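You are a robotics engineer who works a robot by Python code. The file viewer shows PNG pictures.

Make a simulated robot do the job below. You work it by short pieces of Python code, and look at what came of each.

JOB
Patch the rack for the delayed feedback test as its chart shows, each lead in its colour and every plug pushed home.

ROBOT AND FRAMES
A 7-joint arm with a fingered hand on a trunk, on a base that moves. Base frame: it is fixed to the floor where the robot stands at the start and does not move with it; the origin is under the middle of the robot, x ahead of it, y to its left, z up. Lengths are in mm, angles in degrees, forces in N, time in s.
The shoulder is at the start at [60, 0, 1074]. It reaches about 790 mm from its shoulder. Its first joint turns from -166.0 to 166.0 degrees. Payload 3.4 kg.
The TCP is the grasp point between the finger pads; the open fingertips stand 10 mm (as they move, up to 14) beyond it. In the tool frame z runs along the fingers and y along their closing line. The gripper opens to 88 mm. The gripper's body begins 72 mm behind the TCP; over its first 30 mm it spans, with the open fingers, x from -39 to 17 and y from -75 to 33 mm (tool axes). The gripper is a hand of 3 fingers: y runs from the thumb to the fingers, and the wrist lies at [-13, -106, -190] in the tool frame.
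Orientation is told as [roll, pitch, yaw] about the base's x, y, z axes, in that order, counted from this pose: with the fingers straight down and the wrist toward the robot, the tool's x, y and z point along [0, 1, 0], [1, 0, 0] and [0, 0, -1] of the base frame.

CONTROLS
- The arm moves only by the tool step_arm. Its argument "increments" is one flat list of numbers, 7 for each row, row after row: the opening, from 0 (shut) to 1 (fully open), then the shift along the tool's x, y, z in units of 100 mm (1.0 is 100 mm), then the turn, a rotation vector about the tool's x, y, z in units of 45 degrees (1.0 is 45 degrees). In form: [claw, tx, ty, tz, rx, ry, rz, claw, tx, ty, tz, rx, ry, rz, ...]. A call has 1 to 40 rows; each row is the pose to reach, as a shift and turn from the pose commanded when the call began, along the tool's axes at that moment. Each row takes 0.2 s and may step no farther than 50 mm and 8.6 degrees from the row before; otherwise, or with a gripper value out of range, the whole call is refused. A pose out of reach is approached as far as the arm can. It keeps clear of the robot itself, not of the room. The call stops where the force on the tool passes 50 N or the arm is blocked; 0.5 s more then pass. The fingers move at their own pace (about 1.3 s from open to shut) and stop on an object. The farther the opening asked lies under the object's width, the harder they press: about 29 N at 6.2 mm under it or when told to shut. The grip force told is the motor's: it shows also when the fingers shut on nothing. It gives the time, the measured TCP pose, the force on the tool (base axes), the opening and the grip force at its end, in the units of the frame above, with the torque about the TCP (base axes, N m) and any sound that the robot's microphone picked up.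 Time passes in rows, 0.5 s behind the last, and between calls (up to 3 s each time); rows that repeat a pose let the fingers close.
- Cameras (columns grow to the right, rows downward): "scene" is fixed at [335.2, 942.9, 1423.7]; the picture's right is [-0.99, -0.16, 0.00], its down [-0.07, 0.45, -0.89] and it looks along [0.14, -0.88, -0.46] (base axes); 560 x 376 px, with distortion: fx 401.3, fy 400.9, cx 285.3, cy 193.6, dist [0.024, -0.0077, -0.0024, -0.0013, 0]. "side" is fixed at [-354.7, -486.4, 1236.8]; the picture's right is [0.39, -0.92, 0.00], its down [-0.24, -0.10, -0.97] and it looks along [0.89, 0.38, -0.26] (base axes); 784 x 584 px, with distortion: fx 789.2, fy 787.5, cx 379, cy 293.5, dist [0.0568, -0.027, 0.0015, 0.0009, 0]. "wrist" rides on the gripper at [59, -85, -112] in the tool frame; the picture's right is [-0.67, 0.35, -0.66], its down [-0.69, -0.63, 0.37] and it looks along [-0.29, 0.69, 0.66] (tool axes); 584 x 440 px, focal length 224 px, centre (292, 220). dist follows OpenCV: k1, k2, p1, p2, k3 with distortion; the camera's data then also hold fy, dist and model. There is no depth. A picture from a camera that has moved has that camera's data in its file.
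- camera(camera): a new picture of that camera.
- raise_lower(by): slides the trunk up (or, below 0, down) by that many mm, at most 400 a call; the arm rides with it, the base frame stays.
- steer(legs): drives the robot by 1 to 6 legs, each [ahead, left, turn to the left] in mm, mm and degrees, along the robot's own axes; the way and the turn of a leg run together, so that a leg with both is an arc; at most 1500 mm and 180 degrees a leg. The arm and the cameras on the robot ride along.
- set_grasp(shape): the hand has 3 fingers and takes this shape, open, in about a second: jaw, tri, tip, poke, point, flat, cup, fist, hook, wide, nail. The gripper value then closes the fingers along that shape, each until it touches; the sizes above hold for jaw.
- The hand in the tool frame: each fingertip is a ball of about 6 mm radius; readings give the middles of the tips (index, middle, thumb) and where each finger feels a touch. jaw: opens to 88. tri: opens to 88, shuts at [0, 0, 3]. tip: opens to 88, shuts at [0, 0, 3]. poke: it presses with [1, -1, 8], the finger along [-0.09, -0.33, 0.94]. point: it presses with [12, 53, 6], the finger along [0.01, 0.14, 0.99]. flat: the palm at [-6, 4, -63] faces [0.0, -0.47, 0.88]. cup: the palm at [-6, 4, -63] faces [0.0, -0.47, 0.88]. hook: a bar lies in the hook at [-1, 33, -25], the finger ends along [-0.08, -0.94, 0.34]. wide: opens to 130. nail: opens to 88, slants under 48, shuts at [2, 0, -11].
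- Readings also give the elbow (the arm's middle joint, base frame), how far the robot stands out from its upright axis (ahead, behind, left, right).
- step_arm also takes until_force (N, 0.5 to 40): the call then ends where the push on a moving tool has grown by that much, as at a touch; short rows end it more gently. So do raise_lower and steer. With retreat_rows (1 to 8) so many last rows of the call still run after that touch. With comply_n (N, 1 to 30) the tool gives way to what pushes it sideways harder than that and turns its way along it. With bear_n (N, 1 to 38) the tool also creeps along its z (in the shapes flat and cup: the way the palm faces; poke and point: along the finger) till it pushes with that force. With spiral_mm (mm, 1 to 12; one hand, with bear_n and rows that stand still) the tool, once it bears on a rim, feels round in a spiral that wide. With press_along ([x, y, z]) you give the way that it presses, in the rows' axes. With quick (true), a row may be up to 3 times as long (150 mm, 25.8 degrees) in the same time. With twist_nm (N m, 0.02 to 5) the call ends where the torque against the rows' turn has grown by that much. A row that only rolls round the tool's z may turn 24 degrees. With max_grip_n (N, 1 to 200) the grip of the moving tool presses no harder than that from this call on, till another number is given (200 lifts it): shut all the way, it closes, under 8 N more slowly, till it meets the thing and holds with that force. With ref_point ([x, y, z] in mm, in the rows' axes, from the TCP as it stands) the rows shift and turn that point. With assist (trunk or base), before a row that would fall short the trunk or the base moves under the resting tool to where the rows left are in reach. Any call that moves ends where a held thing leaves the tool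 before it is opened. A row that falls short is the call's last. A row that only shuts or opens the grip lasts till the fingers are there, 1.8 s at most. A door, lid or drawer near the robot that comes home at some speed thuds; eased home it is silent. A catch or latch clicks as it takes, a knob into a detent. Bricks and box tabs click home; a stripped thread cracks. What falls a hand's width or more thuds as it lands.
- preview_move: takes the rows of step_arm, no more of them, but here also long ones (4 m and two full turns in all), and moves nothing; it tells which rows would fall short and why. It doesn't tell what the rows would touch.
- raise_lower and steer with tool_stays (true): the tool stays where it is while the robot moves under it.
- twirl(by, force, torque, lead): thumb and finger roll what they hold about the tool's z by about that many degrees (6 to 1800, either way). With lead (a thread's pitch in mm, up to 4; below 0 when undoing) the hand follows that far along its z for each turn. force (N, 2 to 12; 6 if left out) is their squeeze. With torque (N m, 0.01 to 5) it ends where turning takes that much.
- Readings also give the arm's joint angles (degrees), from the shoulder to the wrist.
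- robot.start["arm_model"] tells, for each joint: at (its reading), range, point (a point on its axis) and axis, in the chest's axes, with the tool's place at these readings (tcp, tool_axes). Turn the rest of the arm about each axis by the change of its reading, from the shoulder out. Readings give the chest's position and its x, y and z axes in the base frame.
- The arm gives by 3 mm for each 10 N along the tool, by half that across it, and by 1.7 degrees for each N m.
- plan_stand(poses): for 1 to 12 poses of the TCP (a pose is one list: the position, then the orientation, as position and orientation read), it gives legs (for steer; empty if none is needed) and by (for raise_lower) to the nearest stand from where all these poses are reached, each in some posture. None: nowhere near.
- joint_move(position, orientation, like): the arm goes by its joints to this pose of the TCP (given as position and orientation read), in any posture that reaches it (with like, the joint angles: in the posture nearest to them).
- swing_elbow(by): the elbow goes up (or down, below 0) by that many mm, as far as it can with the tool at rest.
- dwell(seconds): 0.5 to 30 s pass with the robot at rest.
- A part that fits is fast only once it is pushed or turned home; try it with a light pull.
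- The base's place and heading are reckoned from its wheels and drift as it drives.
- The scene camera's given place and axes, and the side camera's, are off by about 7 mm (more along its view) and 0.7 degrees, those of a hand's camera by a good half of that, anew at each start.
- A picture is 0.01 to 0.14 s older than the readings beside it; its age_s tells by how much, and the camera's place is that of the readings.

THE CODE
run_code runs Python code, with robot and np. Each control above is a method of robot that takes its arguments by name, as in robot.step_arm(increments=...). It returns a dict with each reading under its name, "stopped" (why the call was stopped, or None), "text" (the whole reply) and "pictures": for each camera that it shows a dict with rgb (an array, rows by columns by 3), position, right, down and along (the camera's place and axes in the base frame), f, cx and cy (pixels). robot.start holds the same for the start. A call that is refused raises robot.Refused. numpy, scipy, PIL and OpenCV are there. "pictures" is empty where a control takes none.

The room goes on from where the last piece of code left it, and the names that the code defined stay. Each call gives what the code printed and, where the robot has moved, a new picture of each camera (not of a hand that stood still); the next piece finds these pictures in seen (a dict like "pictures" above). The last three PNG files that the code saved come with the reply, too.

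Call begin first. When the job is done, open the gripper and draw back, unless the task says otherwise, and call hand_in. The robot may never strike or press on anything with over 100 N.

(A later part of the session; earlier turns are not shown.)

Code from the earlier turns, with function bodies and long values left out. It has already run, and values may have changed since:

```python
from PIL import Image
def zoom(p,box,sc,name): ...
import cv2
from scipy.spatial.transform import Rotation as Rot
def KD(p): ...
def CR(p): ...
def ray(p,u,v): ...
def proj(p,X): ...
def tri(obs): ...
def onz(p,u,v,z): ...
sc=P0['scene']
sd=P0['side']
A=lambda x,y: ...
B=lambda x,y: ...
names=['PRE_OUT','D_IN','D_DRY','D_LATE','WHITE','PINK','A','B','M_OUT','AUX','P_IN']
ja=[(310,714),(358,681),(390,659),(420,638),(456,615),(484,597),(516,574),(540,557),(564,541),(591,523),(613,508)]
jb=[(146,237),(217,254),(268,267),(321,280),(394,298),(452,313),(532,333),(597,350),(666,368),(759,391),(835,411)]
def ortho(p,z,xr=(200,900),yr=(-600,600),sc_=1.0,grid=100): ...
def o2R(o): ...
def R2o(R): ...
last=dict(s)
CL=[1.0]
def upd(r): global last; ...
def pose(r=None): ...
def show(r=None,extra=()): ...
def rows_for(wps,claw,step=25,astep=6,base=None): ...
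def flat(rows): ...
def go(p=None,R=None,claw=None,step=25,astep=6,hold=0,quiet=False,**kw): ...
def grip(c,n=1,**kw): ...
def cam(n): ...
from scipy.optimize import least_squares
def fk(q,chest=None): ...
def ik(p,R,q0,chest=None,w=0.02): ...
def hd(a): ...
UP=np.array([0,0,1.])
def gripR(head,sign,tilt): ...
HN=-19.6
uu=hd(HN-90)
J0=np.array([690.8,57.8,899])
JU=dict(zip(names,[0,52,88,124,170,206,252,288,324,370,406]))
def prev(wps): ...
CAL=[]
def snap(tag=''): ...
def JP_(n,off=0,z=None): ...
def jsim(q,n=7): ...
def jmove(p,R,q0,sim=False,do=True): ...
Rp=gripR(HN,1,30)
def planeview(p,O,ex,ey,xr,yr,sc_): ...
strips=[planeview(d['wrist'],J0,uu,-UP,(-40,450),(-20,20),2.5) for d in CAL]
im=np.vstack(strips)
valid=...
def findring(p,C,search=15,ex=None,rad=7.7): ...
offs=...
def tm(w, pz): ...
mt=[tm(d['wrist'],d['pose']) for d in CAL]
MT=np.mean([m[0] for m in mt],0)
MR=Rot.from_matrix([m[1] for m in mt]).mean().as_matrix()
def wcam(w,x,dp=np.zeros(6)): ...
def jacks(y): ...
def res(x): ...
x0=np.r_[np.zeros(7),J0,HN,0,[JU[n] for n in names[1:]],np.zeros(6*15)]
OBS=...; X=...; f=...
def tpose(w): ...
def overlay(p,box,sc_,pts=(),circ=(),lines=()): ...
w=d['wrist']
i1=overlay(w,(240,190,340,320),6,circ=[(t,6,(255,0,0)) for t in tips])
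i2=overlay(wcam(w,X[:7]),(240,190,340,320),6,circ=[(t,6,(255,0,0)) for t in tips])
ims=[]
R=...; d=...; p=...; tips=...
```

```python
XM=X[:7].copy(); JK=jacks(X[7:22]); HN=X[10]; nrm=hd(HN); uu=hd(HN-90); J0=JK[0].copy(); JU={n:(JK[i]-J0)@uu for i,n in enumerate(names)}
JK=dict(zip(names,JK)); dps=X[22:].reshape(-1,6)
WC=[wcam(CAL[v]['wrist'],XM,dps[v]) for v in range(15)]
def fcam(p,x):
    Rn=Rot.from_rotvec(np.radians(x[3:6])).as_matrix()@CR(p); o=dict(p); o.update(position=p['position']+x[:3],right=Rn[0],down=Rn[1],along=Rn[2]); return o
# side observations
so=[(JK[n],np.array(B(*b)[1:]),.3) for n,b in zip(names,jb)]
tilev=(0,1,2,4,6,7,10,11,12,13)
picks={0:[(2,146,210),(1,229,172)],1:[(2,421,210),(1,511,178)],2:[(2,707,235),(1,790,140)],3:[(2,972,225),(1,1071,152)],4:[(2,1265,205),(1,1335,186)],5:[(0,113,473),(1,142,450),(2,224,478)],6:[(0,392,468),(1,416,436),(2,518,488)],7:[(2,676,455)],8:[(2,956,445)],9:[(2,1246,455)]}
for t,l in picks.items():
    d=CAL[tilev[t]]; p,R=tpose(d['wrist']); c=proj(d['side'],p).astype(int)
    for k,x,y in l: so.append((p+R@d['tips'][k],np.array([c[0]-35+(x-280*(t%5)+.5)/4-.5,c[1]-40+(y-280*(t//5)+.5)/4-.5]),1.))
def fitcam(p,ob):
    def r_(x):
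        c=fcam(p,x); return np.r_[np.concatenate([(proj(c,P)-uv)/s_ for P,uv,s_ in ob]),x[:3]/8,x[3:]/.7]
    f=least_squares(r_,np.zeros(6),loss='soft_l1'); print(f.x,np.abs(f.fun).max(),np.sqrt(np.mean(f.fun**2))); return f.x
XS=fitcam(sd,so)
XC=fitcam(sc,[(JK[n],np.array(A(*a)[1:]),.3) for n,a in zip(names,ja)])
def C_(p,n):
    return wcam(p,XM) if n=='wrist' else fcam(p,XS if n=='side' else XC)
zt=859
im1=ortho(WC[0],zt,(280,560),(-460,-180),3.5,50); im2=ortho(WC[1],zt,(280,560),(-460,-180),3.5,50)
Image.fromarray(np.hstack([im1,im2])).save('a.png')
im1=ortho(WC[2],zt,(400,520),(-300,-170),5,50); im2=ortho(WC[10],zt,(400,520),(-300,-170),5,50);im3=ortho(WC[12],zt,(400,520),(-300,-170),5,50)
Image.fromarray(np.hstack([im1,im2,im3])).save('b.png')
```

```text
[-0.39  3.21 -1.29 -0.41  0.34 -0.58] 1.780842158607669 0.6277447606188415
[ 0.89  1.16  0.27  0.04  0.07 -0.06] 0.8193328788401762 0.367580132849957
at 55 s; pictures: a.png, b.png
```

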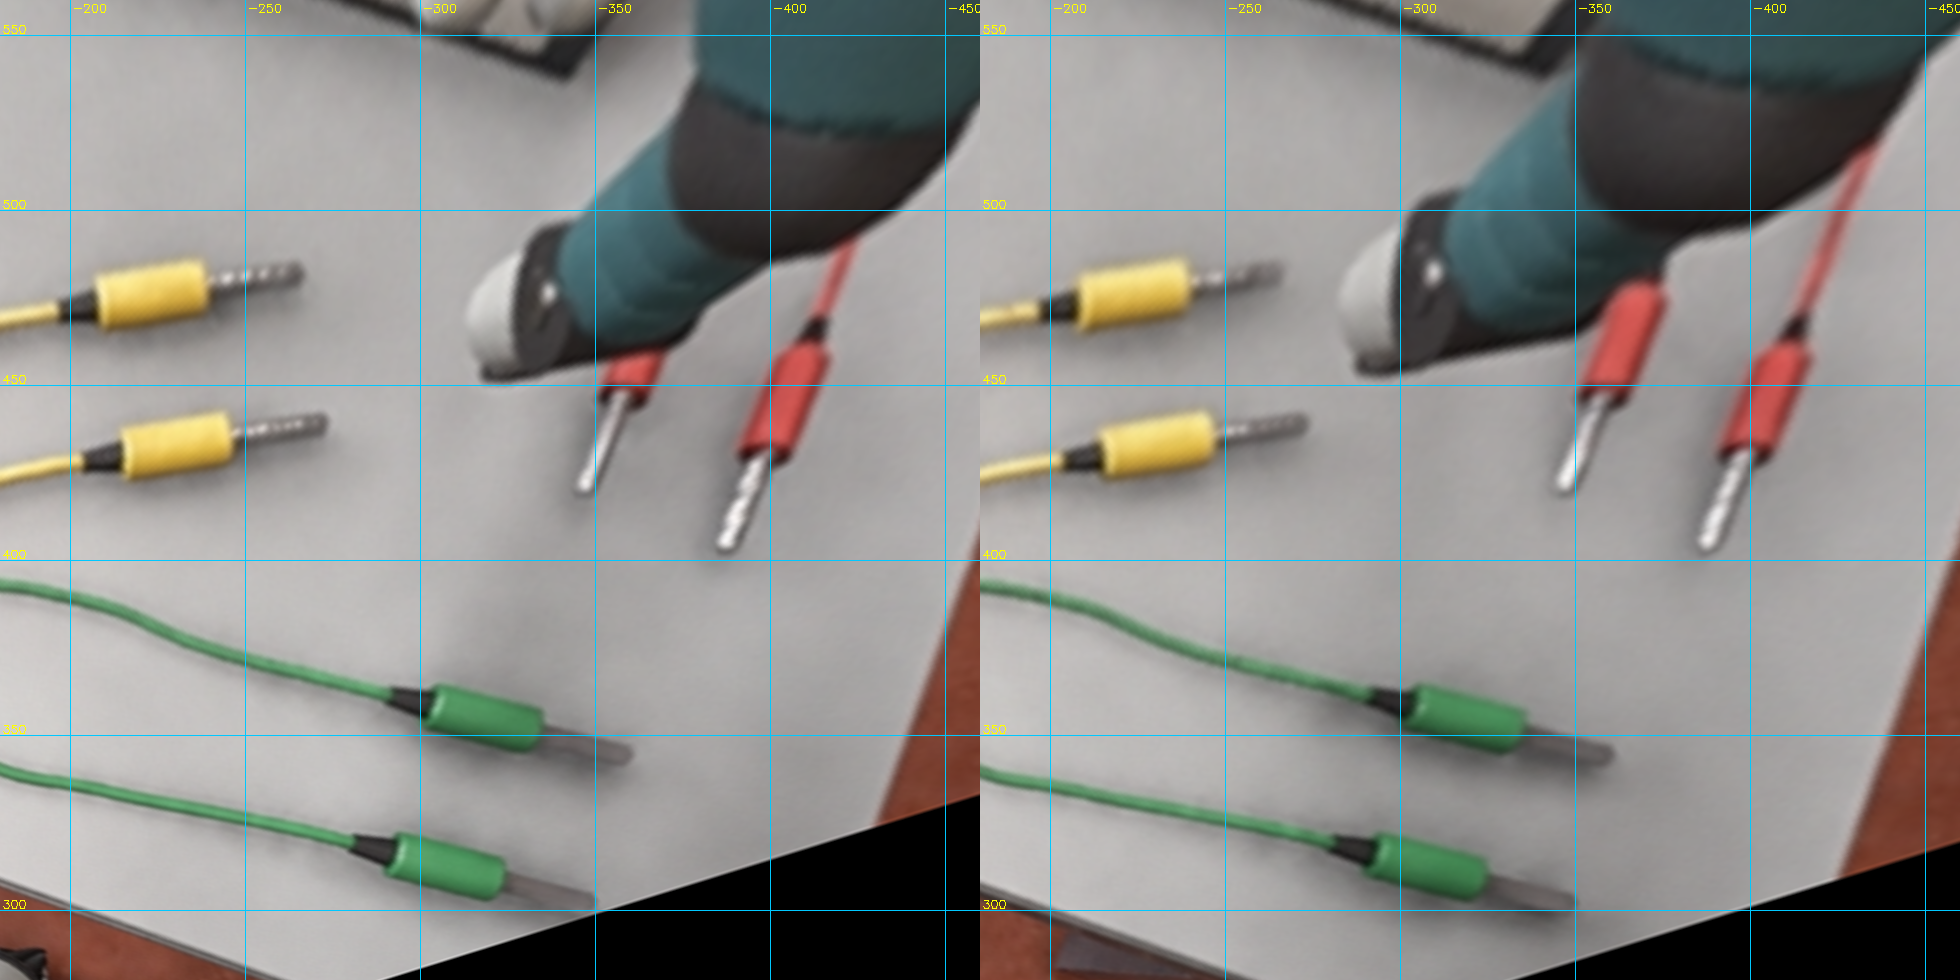

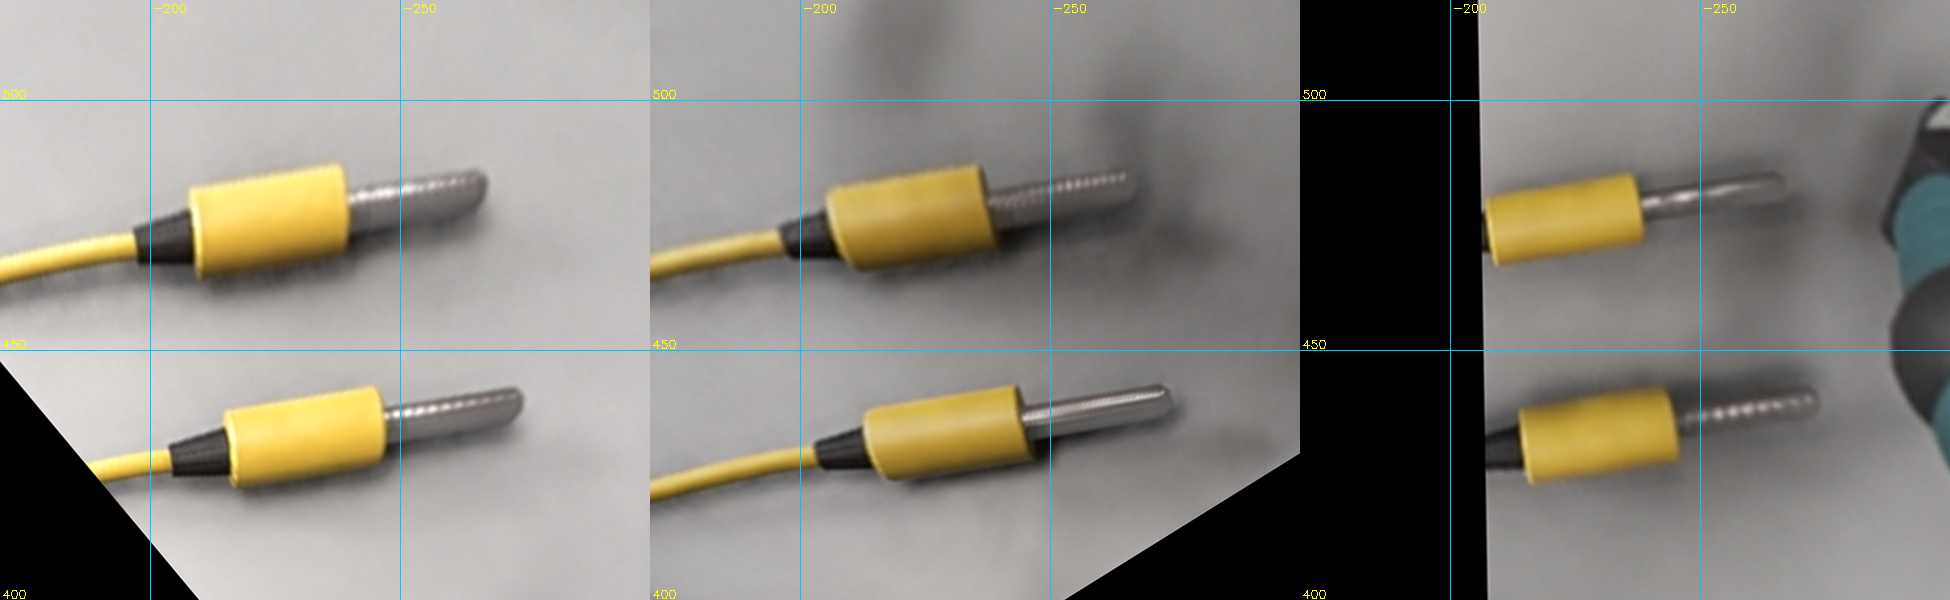

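```python
scC=C_(sc,'scene'); sdC=C_(sd,'side')
A=lambda x,y:(scC,130+x/4-.5,30+y/4-.5)
B=lambda x,y:(sdC,270+x/3-.5,230+y/3-.5)
def UV(p): p=np.array(p,float); return np.array([(p-J0)@uu,-(p-J0)@nrm,p[2]])
def W(u,v,z): p=J0+uu*u-nrm*v; p[2]=z; return p
for n,a,b in [('tl',(48,152),(383,79)),('tr',(447,66),(635,71)),('bl',(287,603),(319,255)),('br',(611,410),(562,301))]:
    P,e=tri([A(*a),(sdC,*b)]); print('chart',n,UV(P),e)
for n,a,b in [('bl',A(278,810),B(100,320)),('br',A(632,552),B(910,556)),('tl',A(272,630),B(92,82)),('tr',A(630,412),B(920,240)),('tray fl',A(497,822),(sdC,235,349)),('tray fr',A(599,742),(sdC,282,368)),('tray br',A(490,706),(sdC,338,349)),('tray bl',A(380,777),(sdC,286,334)),('round',A(623,708),(sdC,322.5,379)),('corner',A(990,550),(sdC,577,575))]:
    P,e=tri([a,b]); print(n,UV(P),e)
def orthoR(p,z,ur=(-450,620),vr=(-150,320),S=1.5,grid=50):
    im=planeview(p,W(0,0,z),uu,-nrm,ur,vr,S)
    ov=im.copy()
    for u in range(int(np.ceil(ur[0]/grid)*grid),int(ur[1])+1,grid):
        c=int(round((u-ur[0])*S)); cv2.line(ov,(c,0),(c,im.shape[0]),(0,200,255),1)
    for v in range(int(np.ceil(vr[0]/grid)*grid),int(vr[1])+1,grid):
        c=int(round((v-vr[0])*S)); cv2.line(ov,(0,c),(im.shape[1],c),(0,200,255),1)
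    im=cv2.addWeighted(im,.6,ov,.4,0)
    for u in range(int(np.ceil(ur[0]/grid)*grid),int(ur[1])+1,grid): cv2.putText(im,str(u),(int((u-ur[0])*S)+2,12),0,.4,(255,255,0),1)
    for v in range(int(np.ceil(vr[0]/grid)*grid),int(vr[1])+1,grid): cv2.putText(im,str(v),(2,int((v-vr[0])*S)-2),0,.4,(255,255,0),1)
    return im
Image.fromarray(np.vstack([orthoR(sdC,855),orthoR(scC,855)])).save('a.png')
print('robot',UV([3,3,0]))
```

```text
chart tl [  -1.18 -155.13 1247.69] [0.29 0.29]
chart tr [ 415.96 -155.12 1249.98] [0.56 0.56]
chart bl [ -2.55  -7.03 986.51] [1.21 1.21]
chart br [417.02  -7.26 988.79] [0.24 0.24]
bl [-38.7   -0.84 851.33] [0.41 0.41]
br [441.51  -0.94 852.49] [0.84 0.84]
tl [-31.87   5.15 982.3 ] [0.5 0.5]
tr [438.7   -1.35 982.65] [0.81 0.81]
tray fl [-11.14 152.38 874.94] [0.2 0.2]
tray fr [102.07 160.72 875.99] [0.79 0.79]
tray br [110.03  66.73 877.56] [2.15 2.15]
tray bl [ -6.69  60.14 876.87] [1.05 1.05]
round [162.37 144.99 869.76] [0.53 0.53]
corner [601.44 275.23 849.86] [0.46 0.46]
robot [294. 624.   0.]
at 55 s; pictures: a.png
```

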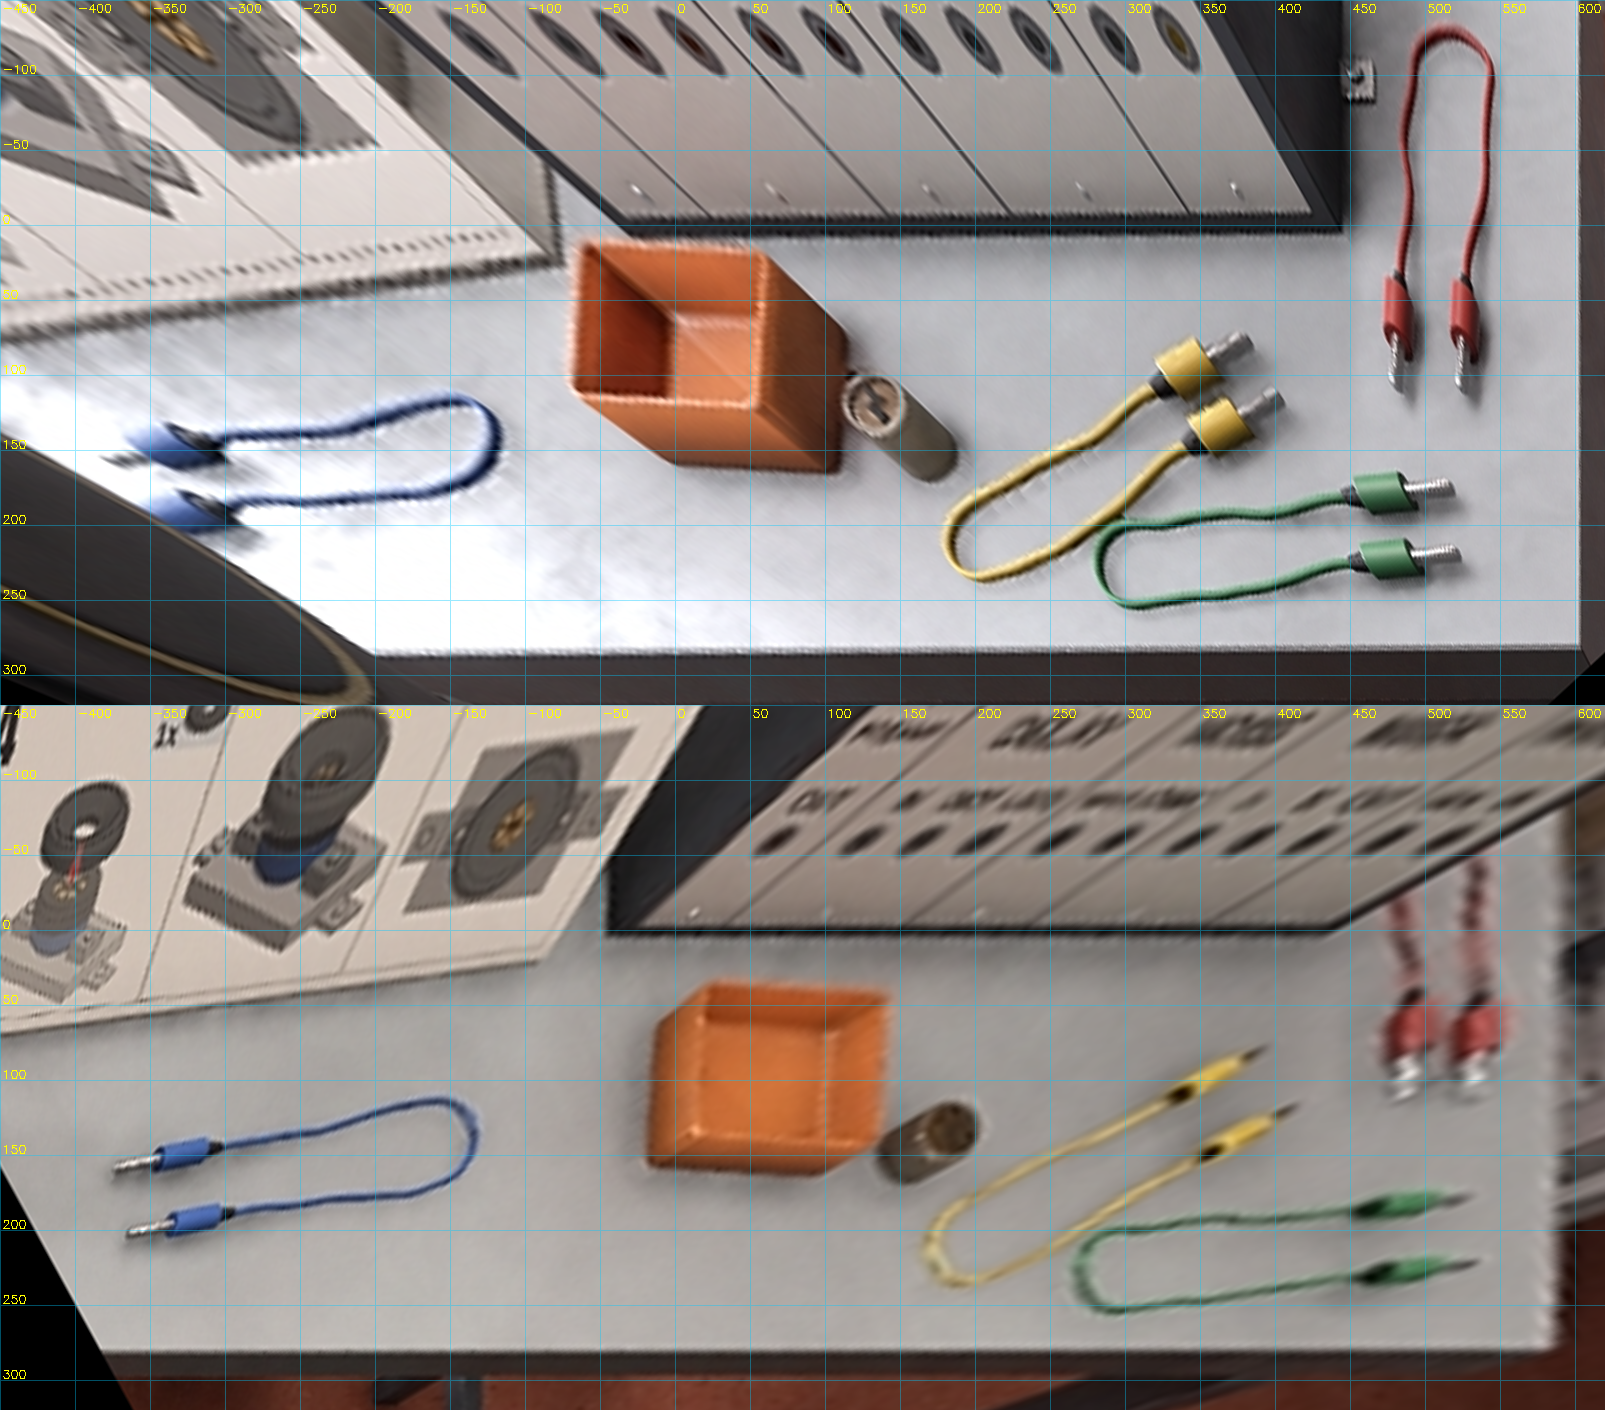

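```python
go(W(206,150,1040),Rp)
go(W(294,200,1080),o2R([0,0,-20]))
r=upd(robot.swing_elbow(by=300)); show(r,['elbow'])
r=upd(robot.steer(legs=[[0,0,HN+0.1]])); show(r,['robot x, y, heading','stands out'])
print(UV([*r['robot x, y, heading'][:2],0]))
```

```text
time=56.5; stopped=None; position=[480.0, -72.5, 1040.4]; orientation=[30.0, 0.0, -109.6]; force=[0.0, -0.4, 0.1]; torque=[0.01, 0.04, 0.01]; gripper_width=31.2; finger_force=0.0; joint angles=[-71.0, 88.4, -109.1, 111.6, 55.6, 68.3, 78.7]
time=60.3; stopped=None; position=[402.7, -141.9, 1078.1]; orientation=[0.3, -0.4, -20.0]; force=[0.6, -0.5, 0.0]; torque=[-0.03, -0.01, 0.02]; gripper_width=31.2; finger_force=0.1; joint angles=[-83.8, 32.9, -125.7, 125.4, 53.9, 47.8, -46.3]
time=61.4; stopped=None; position=[402.7, -142.2, 1078.1]; orientation=[0.3, -0.4, -20.1]; force=[-0.4, 0.3, -0.4]; torque=[0.01, 0.02, 0.02]; gripper_width=31.2; finger_force=0.1; joint angles=[-112.1, 20.1, -145.0, 125.5, 30.6, 37.2, -29.5]; elbow=[54.1, 66.4, 1334.9]
time=62.8; stopped=None; position=[329.7, -269.9, 1078.4]; orientation=[0.3, -0.3, -40.1]; force=[0.1, 0.7, -1.4]; torque=[-0.03, -0.01, 0.02]; gripper_width=31.2; finger_force=0.0; joint angles=[-112.0, 20.1, -144.9, 125.5, 30.7, 37.3, -29.6]; robot x, y, heading=[-2.6, 0.2, -19.9]; stands out=[451.0, 280.0, 281.0, 281.0]
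[298.52 628.33   0.  ]
at 63 s; pictures: scene, wrist, side
```

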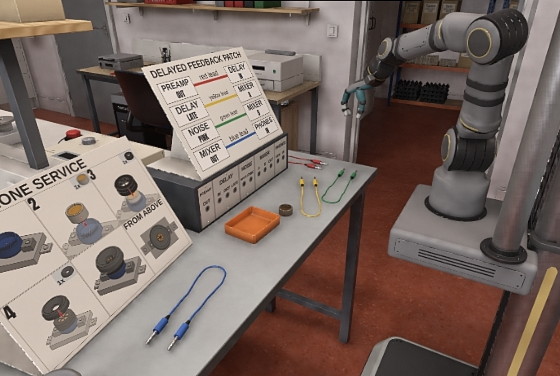

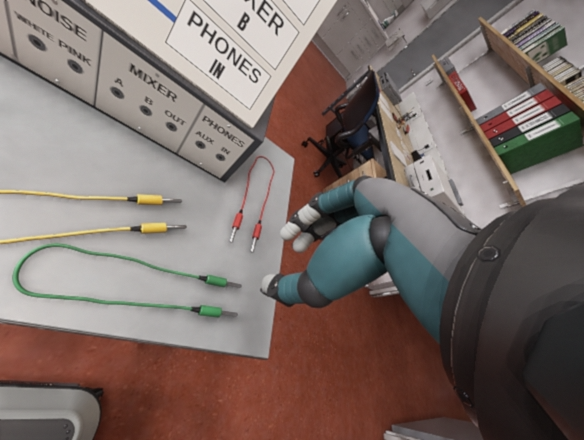

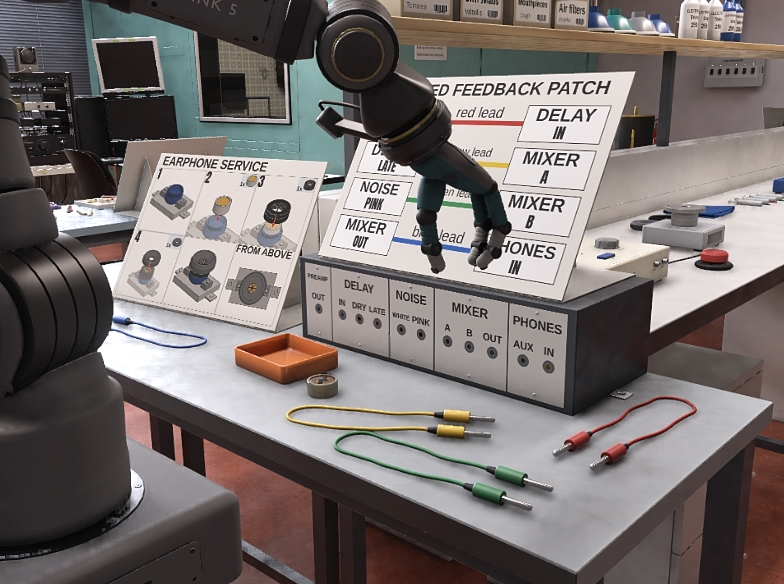

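```python
r=upd(robot.steer(legs=[[62,-160,0]])); show(r,['robot x, y, heading','stands out'])
print(UV([*r['robot x, y, heading'][:2],0]))
def best(p,R,seeds=None):
    out=[]
    for q0 in seeds or ([0,30,0,90,0,45,0],[0,30,0,90,0,45,-100],[0,30,0,90,0,45,100],[30,30,30,90,-30,45,-60],[-30,30,-30,90,30,45,60]):
        q,e=ik(p,R,np.array(q0,float)); pts=fk(q)[2]
        print(round(e,1),q.round(0),'elbow',UV(pts[3]).round(0),'wrist',UV(pts[5]).round(0))
best(W(528,71,859),gripR(HN+180,1,20))
p,R=pose(); best(p,R)
```

```text
time=64.3; stopped=None; position=[336.0, -443.1, 1078.8]; orientation=[0.3, -0.3, -40.1]; force=[0.4, -0.1, 0.3]; torque=[-0.01, -0.01, 0.02]; gripper_width=31.2; finger_force=0.1; joint angles=[-112.0, 20.1, -144.9, 125.5, 30.7, 37.3, -29.6]; robot x, y, heading=[4.3, -172.8, -19.9]; stands out=[451.0, 268.0, 275.0, 255.0]
[459.08 563.56   0.  ]
0.0 [  31.   68.   26.   55.    7.   88. -100.] elbow [ 579.  279. 1150.] wrist [ 634.   -6. 1033.]
0.0 [  24.   66.   10.   55.   20.   89. -106.] elbow [ 556.  270. 1157.] wrist [ 634.   -6. 1033.]
0.0 [ 39.  72.  42.  55.  -8.  88. -93.] elbow [ 601.  288. 1135.] wrist [ 634.   -6. 1033.]
0.0 [ 39.  73.  43.  55.  -9.  88. -93.] elbow [ 602.  288. 1134.] wrist [ 634.   -6. 1033.]
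0.0 [  21.   65.    5.   55.   25.   90. -108.] elbow [ 548.  267. 1158.] wrist [ 634.   -6. 1033.]
0.0 [ 12. -17. -12. 126.  -1.  33.  -4.] elbow [ 457.  545. 1339.] wrist [ 577.  265. 1268.]
0.0 [ 30. -16.   3. 126.   9.  34. -12.] elbow [ 437.  535. 1340.] wrist [ 577.  265. 1268.]
0.0 [-10. -19. -31. 126. -14.  34.   7.] elbow [ 486.  556. 1336.] wrist [ 577.  265. 1268.]
0.0 [ 39. -17.  11. 126.  14.  34. -16.] elbow [ 427.  530. 1339.] wrist [ 577.  265. 1268.]
0.0 [-13. -20. -33. 126. -17.  34.   9.] elbow [ 491.  558. 1335.] wrist [ 577.  265. 1268.]
at 64 s; pictures: scene, wrist, side
```

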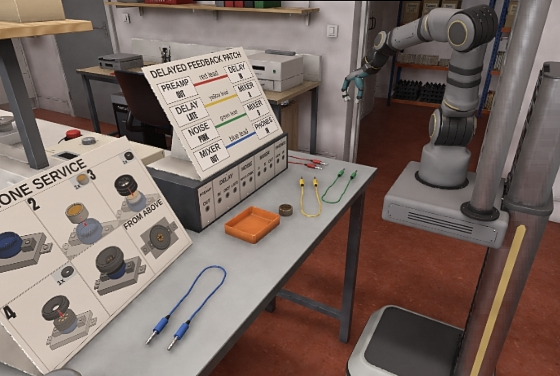

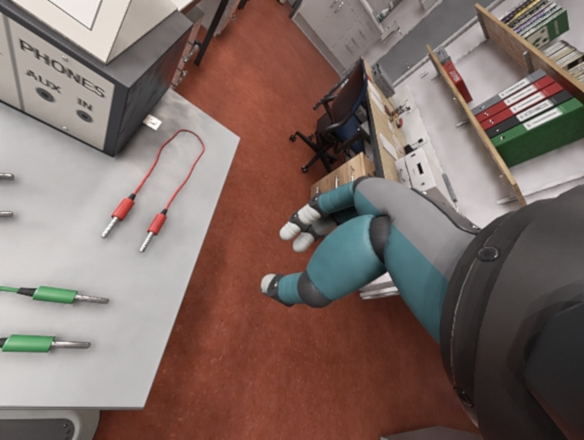

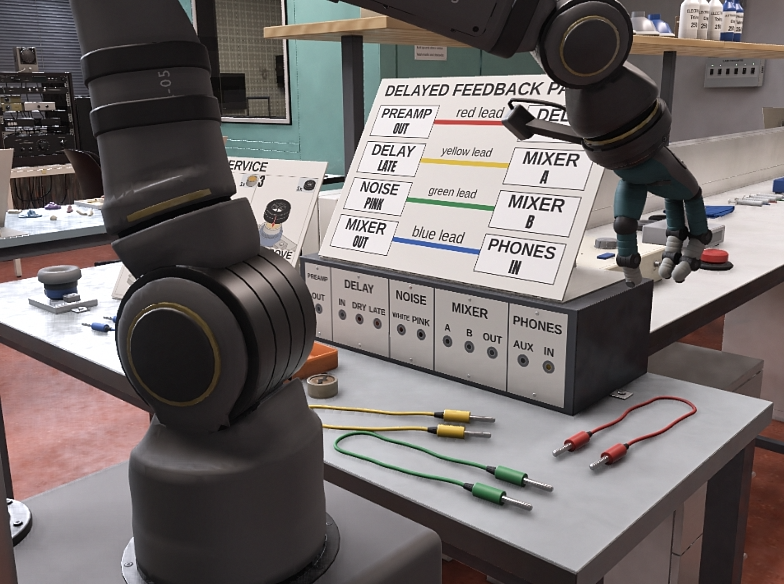

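```python
r=jmove(W(560,180,1080),o2R([0,0,-20]),[15,-10,-10,120,0,33,-10],sim=True)
```

```text
ik [  4.2  -22.61 -18.97 129.6   11.38  38.16 -30.72] 0.01
  tcp [ 336.65 -444.09 1078.78] cam [ 308.85 -344.33 1190.71] wrist [ 246.26 -385.84 1268.06] elbow [  79.87 -129.72 1334.41]
  tcp [ 326.52 -436.91 1015.19] cam [ 311.93 -351.97 1140.98] wrist [ 262.1  -404.85 1220.65] elbow [ 101.49 -163.92 1338.29]
  tcp [ 321.33 -419.82  977.85] cam [ 308.58 -351.26 1113.45] wrist [ 265.64 -415.96 1188.26] elbow [ 100.64 -198.24 1340.11]
  tcp [ 325.02 -402.76  971.62] cam [ 303.5  -345.82 1111.43] wrist [ 262.61 -418.7  1179.56] elbow [  80.75 -222.17 1340.77]
  tcp [ 332.62 -393.82  993.51] cam [ 295.96 -338.65 1130.85] wrist [ 254.42 -414.15 1195.64] elbow [  49.34 -227.95 1340.4 ]
  tcp [ 336.07 -393.65 1034.04] cam [ 284.51 -328.53 1161.92] wrist [ 241.25 -400.19 1229.88] elbow [  16.63 -211.84 1338.31]
  tcp [ 331.45 -397.01 1080.  ] cam [ 271.76 -312.49 1192.  ] wrist [ 227.59 -372.71 1269.77] elbow [  -6.1  -175.09 1333.17]
time=68.2; stopped=None; position=[331.2, -396.4, 1079.8]; orientation=[-0.1, 0.0, -19.9]; force=[0.1, 0.2, 0.6]; torque=[-0.03, 0.01, -0.01]; gripper_width=31.2; finger_force=0.0; joint angles=[2.5, -22.6, -20.2, 129.4, 10.3, 37.9, -29.9]
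at 68 s; pictures: scene, wrist, side
```

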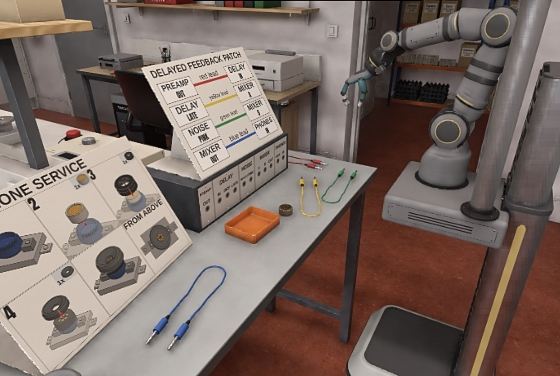

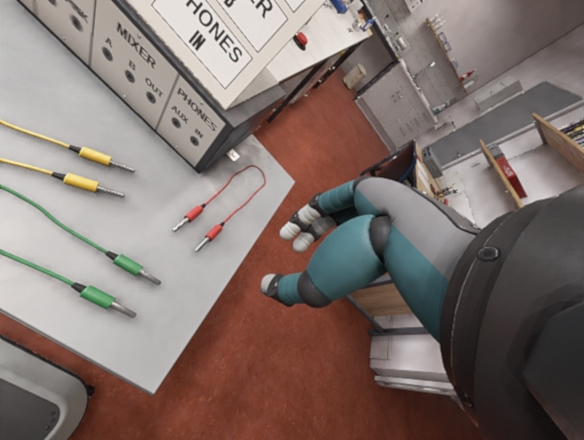

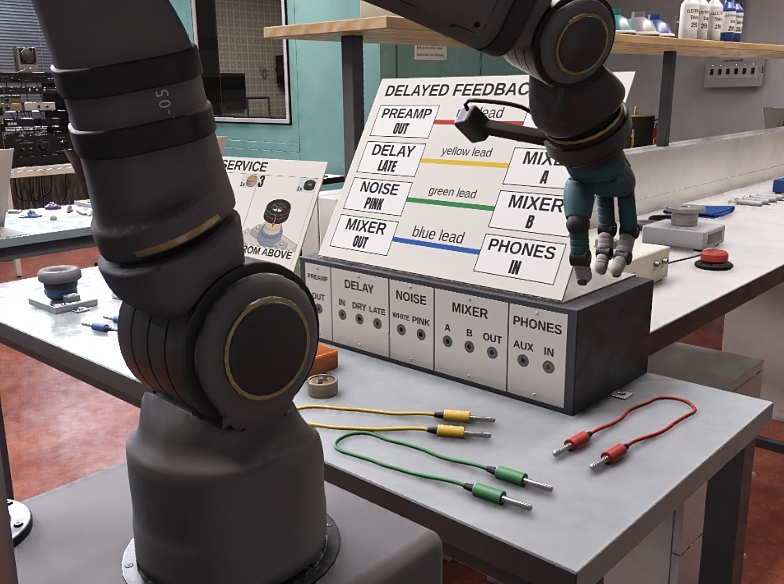

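```python
JR={n:UV(JK[n]) for n in names}
J0ref=J0.copy(); HNref=HN; DZ=0.
def setframe(j0,hn,dz):
    global J0,HN,nrm,uu,DZ
    J0=np.array(j0,float);HN=hn;nrm=hd(HN);uu=hd(HN-90);DZ=dz
def UV(p): p=np.array(p,float); return np.array([(p-J0)@uu,-(p-J0)@nrm,p[2]-DZ])
def W(u,v,z): p=J0+uu*u-nrm*v; p[2]=z+DZ; return p
def JW(n,v=0,dz=0): a=JR[n]; return W(a[0],v,a[2]+dz)
def C_(p,n):
    if n=='wrist': return wcam(p,XM)
    c=fcam(p,XS if n=='side' else XC); Rz=Rot.from_euler('z',HN-HNref,degrees=True).as_matrix()
    pos=Rz@(c['position']-J0ref)+J0; pos[2]=c['position'][2]+DZ
    c.update(position=pos,right=Rz@c['right'],down=Rz@c['down'],along=Rz@c['along']); return c
def settle(t=0.6): return upd(robot.dwell(seconds=t))
def wpic(): 
    w=cam('wrist'); c=wcam(w,XM); c['tp']=tpose(w); return c
def register(views,search=9,apply=True,sth=.4,sz=.5):
    j0,hn,dz=J0.copy(),HN,DZ
    for it in range(2):
        ob=[]
        for c,ns in views:
            for n in ns:
                uv,du,dv,q_=findring(c,JW(n),search=search if it==0 else 3); ob.append((c,n,uv))
                if it==0: print(' ',n,round(du,1),round(dv,1),round(float(q_),2),end=';')
        piv=np.mean([JW(o[1]) for o in ob],0); JJ={n:JW(n) for n in names}; jb_,hb_,db_=J0.copy(),HN,DZ
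        def tr(P,x): return Rot.from_euler('z',x[3],degrees=True).apply(P-piv)+piv+x[:3]
        f=least_squares(lambda x:np.r_[np.concatenate([(proj(c,tr(JJ[n],x))-uv)/.2 for c,n,uv in ob]),x[:2]/8,(x[2]+db_-dz)/sz,(x[3]+hb_-hn)/sth],np.zeros(4),loss='soft_l1')
        x=f.x; setframe(tr(jb_,x),hb_+x[3],db_+x[2])
        print('\n shift u,v,z,deg',x[:3]@uu,-x[:3]@nrm,x[2],x[3],'rms px',np.sqrt(np.mean(f.fun[:-4]**2))*.2)
    if not apply: setframe(j0,hn,dz)
go(W(470,110,980),o2R([0,0,-10])); settle(); w1=wpic()
register([(w1,['PINK','A','B','M_OUT','AUX','P_IN'])])
Image.fromarray(orthoR(w1,859,(400,600),(-20,130),5,10)).save('a.png')
```

```text
time=70.2; stopped=None; position=[427.2, -337.4, 980.7]; orientation=[0.0, 0.2, -9.9]; force=[-0.1, -0.5, 0.6]; torque=[0.02, -0.01, 0.01]; gripper_width=31.2; finger_force=0.0; joint angles=[-13.1, -0.3, -21.0, 129.7, 35.4, 18.4, -48.5]
  PINK 5.8 -0.8 0.3;  A 5.4 -0.6 0.3;  B 5.2 -0.4 0.29;  M_OUT 4.9 -0.2 0.29;  AUX 4.7 -0.0 0.29;  P_IN 4.7 0.2 0.28;
 shift u,v,z,deg 4.685208295666658 -0.6081013684144725 -0.2199783549622528 -0.2991100891561867 rms px 0.022681904324605942

 shift u,v,z,deg -0.0001893352050233838 -0.005097646539330706 -0.0038262392967852487 0.0009077652999298414 rms px 0.022193180349143166
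at 71 s; pictures: scene, wrist, side, a.png
```

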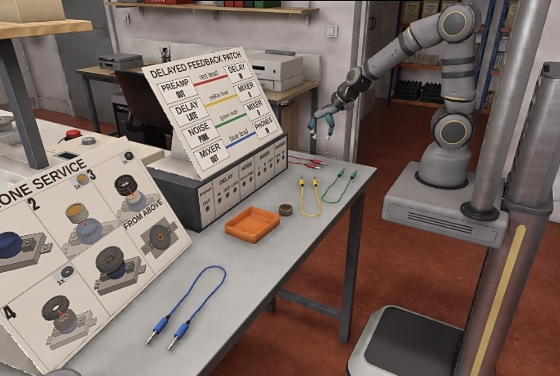

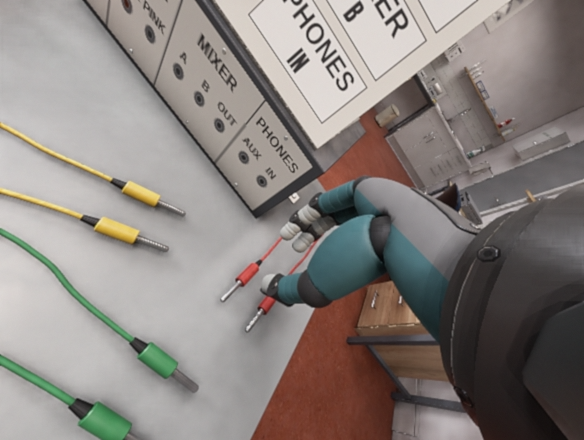

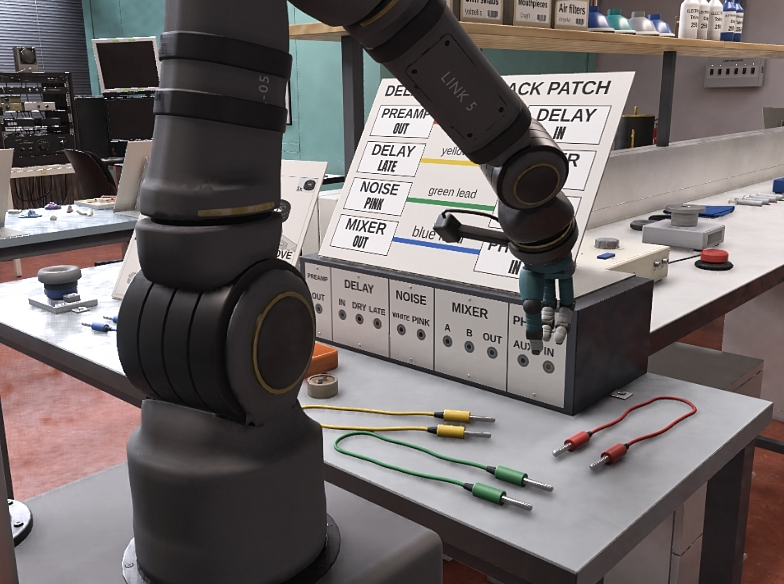

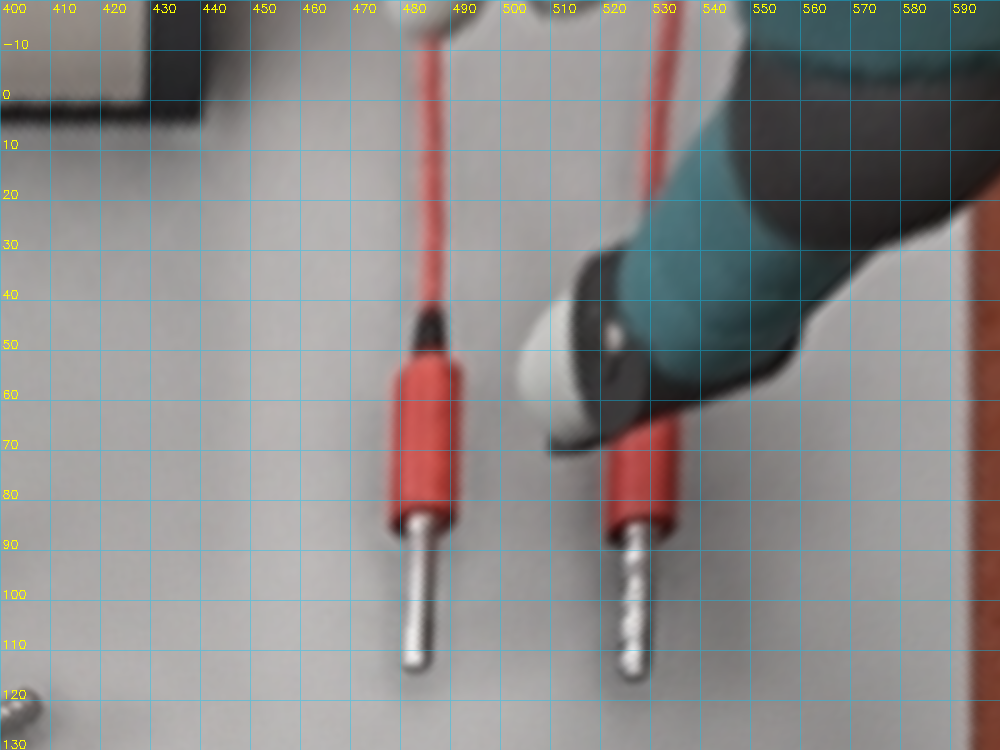

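```python
def headUV(du,dv): d=uu*du-nrm*dv; return np.degrees(np.arctan2(d[1],d[0]))
TILT=20
hp=headUV(-2.5,60); Rg=gripR(hp,1,TILT); print(hp,R2o(Rg))
G=W(528.3,70.5,859)
go(W(540,90,1000),o2R([0,0,30]))
go(G+UP*120,Rg)
go(G+UP*40,Rg,claw=0.33); settle(); w2=wpic()
Image.fromarray(orthoR(w2,859,(450,580),(20,130),6,10)).save('a.png')
print(last['fingertips'], UV(last['elbow']))
```

```text
157.63134895759825 [20.    0.   67.63]
time=72.6; stopped=None; position=[421.9, -412.0, 998.3]; orientation=[0.2, -0.4, 30.0]; force=[-0.1, 0.6, -0.9]; torque=[-0.01, 0.04, 0.0]; gripper_width=31.2; finger_force=0.0; joint angles=[3.8, 19.1, -25.6, 103.4, 52.3, 62.3, -104.5]
time=74.6; stopped=None; position=[442.9, -407.3, 980.0]; orientation=[19.9, 0.5, 67.5]; force=[0.0, 0.2, 0.5]; torque=[-0.01, -0.04, 0.0]; gripper_width=31.2; finger_force=0.1; joint angles=[10.9, 53.3, -17.4, 54.6, 41.6, 104.7, -106.6]
time=76.6; stopped=None; position=[443.6, -407.6, 897.7]; orientation=[20.2, 0.1, 67.4]; force=[0.4, -0.1, 0.8]; torque=[-0.05, 0.0, 0.02]; gripper_width=29.7; finger_force=0.1; joint angles=[11.7, 60.7, -15.5, 56.9, 41.4, 96.6, -111.3]
[[7.2, 20.5, 3.2], [-6.8, 21.1, 2.9], [0.9, -21.0, 2.5]] [ 513.86  267.02 1180.32]
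at 77 s; pictures: scene, wrist, side, a.png
```

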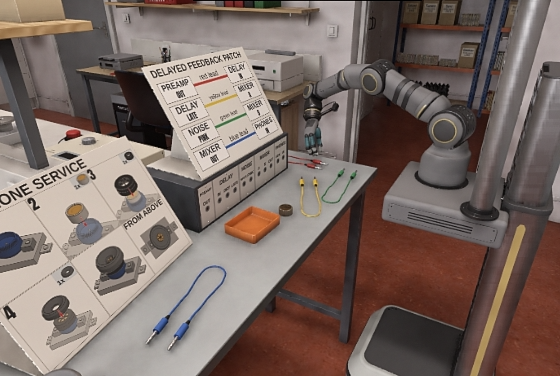

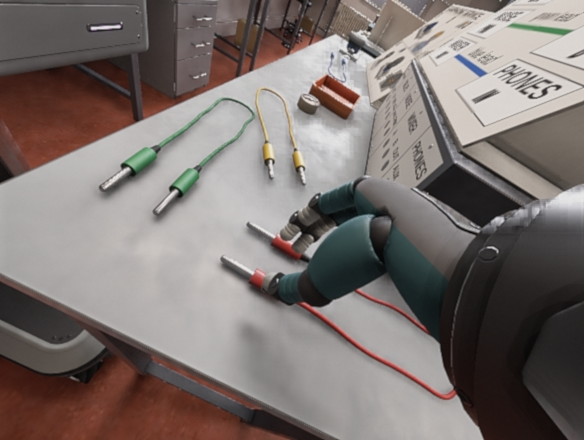

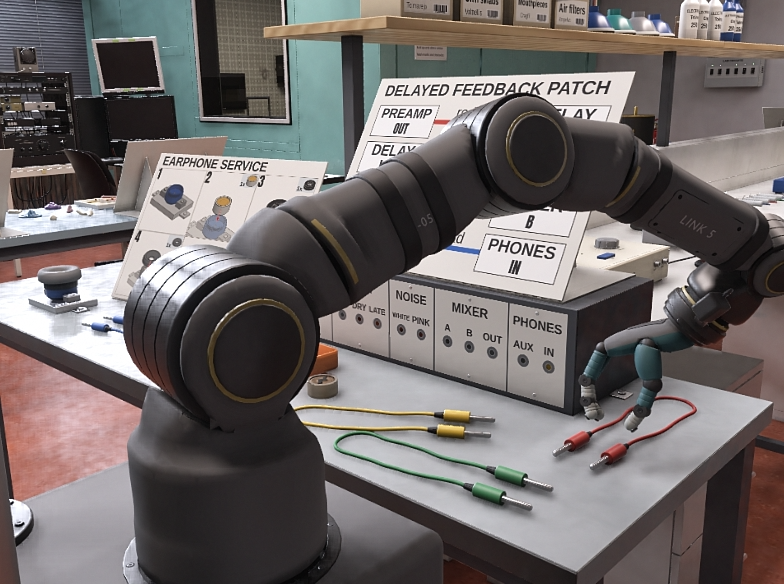

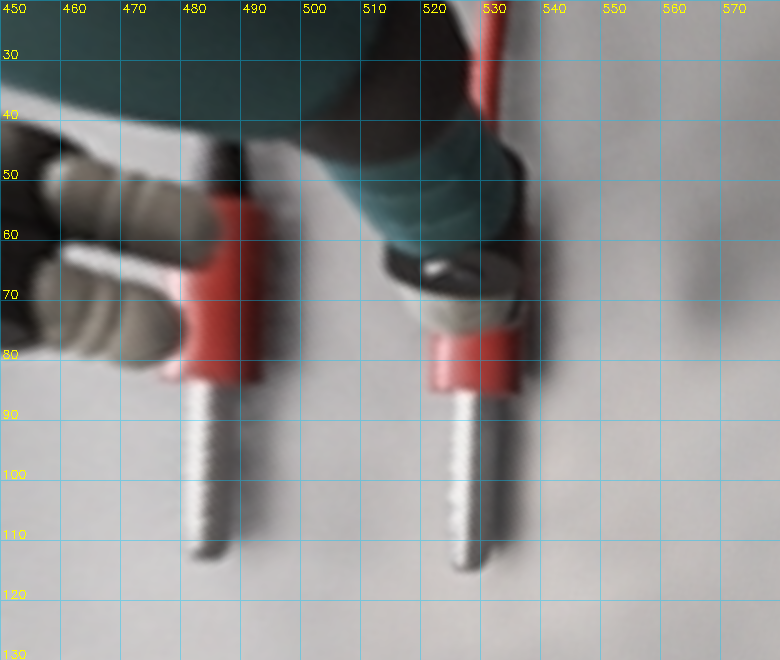

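```python
def fine(p,R=None,n=2,tol=.5,**kw):
    for i in range(n):
        p0,Ra=pose()
        if np.linalg.norm(p0-p)<tol and (R is None or np.degrees(Rot.from_matrix(Ra.T@R).magnitude())<.3): break
        r=go(p,R,step=5,hold=2,quiet=True,**kw)
        if r['stopped']: break
    return last
G=W(529,67.3,863.5)
go(G+UP*10,Rg,step=10,hold=2); fine(G+UP*10,Rg); print(UV(pose()[0]))
r=go(G-UP*3,Rg,step=1,until_force=2.0); print(UV(pose()[0])); print(r['text'])
```

```text
time=78.2; stopped=None; position=[446.2, -409.9, 874.0]; orientation=[19.9, -0.3, 67.5]; force=[0.0, -0.3, 0.3]; torque=[0.01, 0.01, 0.01]; gripper_width=29.7; finger_force=0.0; joint angles=[12.4, 64.2, -14.7, 55.2, 41.6, 94.7, -112.4]
[528.84  67.7  872.52]
time=83.0; stopped=stopped in row 13: the force on the tool changed by as much as was asked; the commanded pose now lies on the row's line, as far along as the tool got; position=[446.7, -408.3, 862.3]; orientation=[19.8, -0.2, 67.5]; force=[0.6, -0.7, 2.0]; torque=[0.05, -0.02, 0.03]; gripper_width=29.7; finger_force=0.0; joint angles=[12.6, 65.7, -14.4, 54.4, 41.6, 93.9, -112.7]
[527.47  67.13 862.52]
time: 83.0
position: [446.7, -408.3, 862.3]
orientation: [19.8, -0.2, 67.5]
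force: [0.6, -0.7, 2.0]
torque: [0.05, -0.02, 0.03]
gripper_width: 29.7
finger_force: 0.0
shape: tri
fingertips: [[7.2, 20.5, 3.2], [-6.8, 21.1, 2.9], [0.9, -21.0, 2.5]]
touch: [-, [-12.0, 17.7, 9.6], -]
joint angles: [12.6, 65.7, -14.4, 54.4, 41.6, 93.9, -112.7]
elbow: [267.8, -336.3, 1157.8]
joints allow a turn about the tool's z of: [220.0, -20.0]
trunk travel left (down, up): [-553.0, 37.0]
robot x, y, heading: [4.2, -172.6, -19.9]
stands out: [623.0, 267.0, 275.0, 255.0]
chest position: [4.5, -172.5, 1080.3]
chest axes: [[0.9403, -0.3403, 0.0], [0.3403, 0.9403, -0.0002], [0.0, 0.0002, 1.0]]
stopped in row 13: the force on the tool changed by as much as was asked; the commanded pose now lies on the row's line, as far along as the tool got
at 83 s; pictures: scene, wrist, side
```

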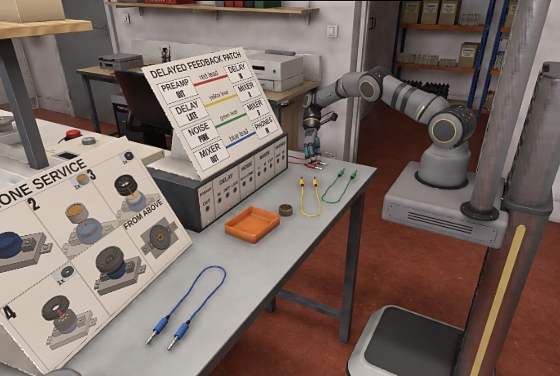

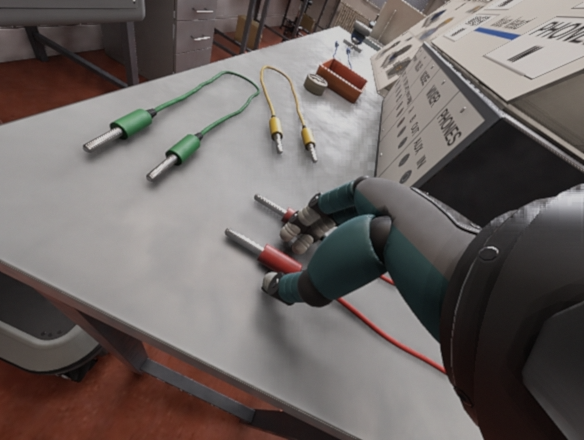

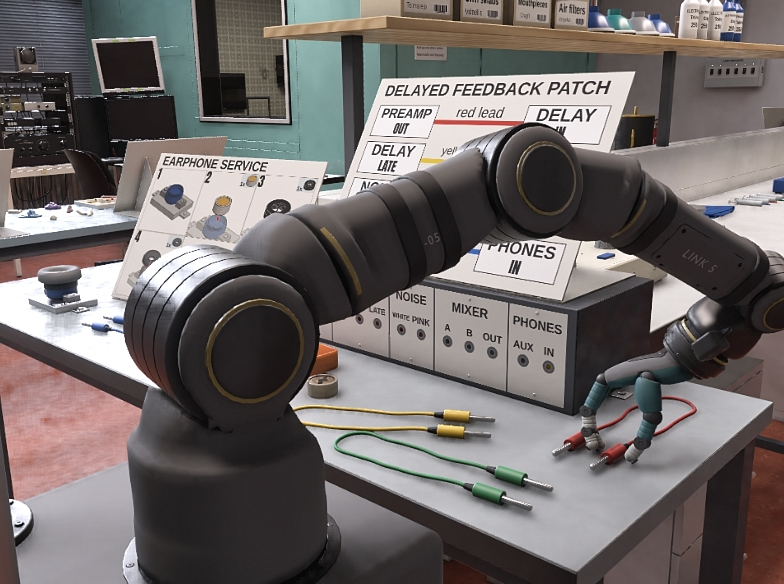

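```python
def rel(d,rv=None,step=10,hold=0,claw=None,quiet=False,astep=5,**kw):
    p0,Ra=pose(); R=Ra if rv is None else Rot.from_rotvec(np.radians(rv)).as_matrix()@Ra
    if claw is not None: CL[0]=claw
    rows=rows_for([(p0+np.array(d,float),R)],CL[0],step,astep); rows+= [rows[-1]]*hold
    r=upd(robot.step_arm(increments=flat(rows),**kw))
    if not quiet or r['stopped']: show(r); print('   uvz',UV(pose()[0]))
    return r
rel(UP*0.4+uu*.7)
r=grip(0.0,3); show(r,['fingertips','touch'])
wa=wpic()
r=rel(UP*25,step=5,hold=2); show(r,['fingertips','touch','mean force'])
wb=wpic()
Image.fromarray(np.hstack([overlay(w,(200,190,340,320),6) for w in (wa,wb)])).save('a.png')
s_=cam('side'); Image.fromarray(overlay(s_,(540,370,700,490),6)).save('b.png')
```

```text
time=83.7; stopped=None; position=[446.5, -409.5, 862.3]; orientation=[19.8, -0.2, 67.5]; force=[-0.4, -0.6, 1.9]; torque=[0.05, -0.01, -0.04]; gripper_width=29.6; finger_force=0.1; joint angles=[12.8, 65.7, -14.4, 54.3, 41.6, 94.0, -112.8]
   uvz [528.66  66.91 862.52]
time=85.7; stopped=None; position=[445.9, -409.6, 867.4]; orientation=[19.8, -0.1, 67.5]; force=[-1.1, 1.3, 12.2]; torque=[-0.01, 0.05, 0.06]; gripper_width=3.2; finger_force=20.3; joint angles=[12.7, 65.5, -14.4, 54.0, 41.5, 94.5, -112.4]; fingertips=[[7.1, 2.3, 2.3], [-6.6, 6.4, 2.3], [2.1, -7.5, 1.5]]; touch=[[4.8, 2.1, 7.8], [-7.6, 3.0, 4.9], [-0.4, -8.5, 6.8]]
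time=87.1; stopped=stopped in row 5: the held thing left the tool; the commanded pose is now the measured one; position=[446.8, -410.8, 874.8]; orientation=[19.8, -0.1, 67.5]; force=[-0.1, -0.4, -0.2]; torque=[0.04, -0.01, 0.01]; gripper_width=0.0; finger_force=21.8; joint angles=[12.8, 64.3, -14.2, 54.7, 41.1, 94.9, -112.1]
   uvz [529.78  66.19 875.02]
time=87.1; stopped=stopped in row 5: the held thing left the tool; the commanded pose is now the measured one; position=[446.8, -410.8, 874.8]; orientation=[19.8, -0.1, 67.5]; force=[-0.1, -0.4, -0.2]; torque=[0.04, -0.01, 0.01]; gripper_width=0.0; finger_force=21.8; joint angles=[12.8, 64.3, -14.2, 54.7, 41.1, 94.9, -112.1]; fingertips=[[8.1, 2.9, 3.1], [-7.4, 0.2, 2.7], [1.8, -3.9, 2.1]]; touch=None; mean force=None
at 88 s; pictures: scene, wrist, side, a.png, b.png
```

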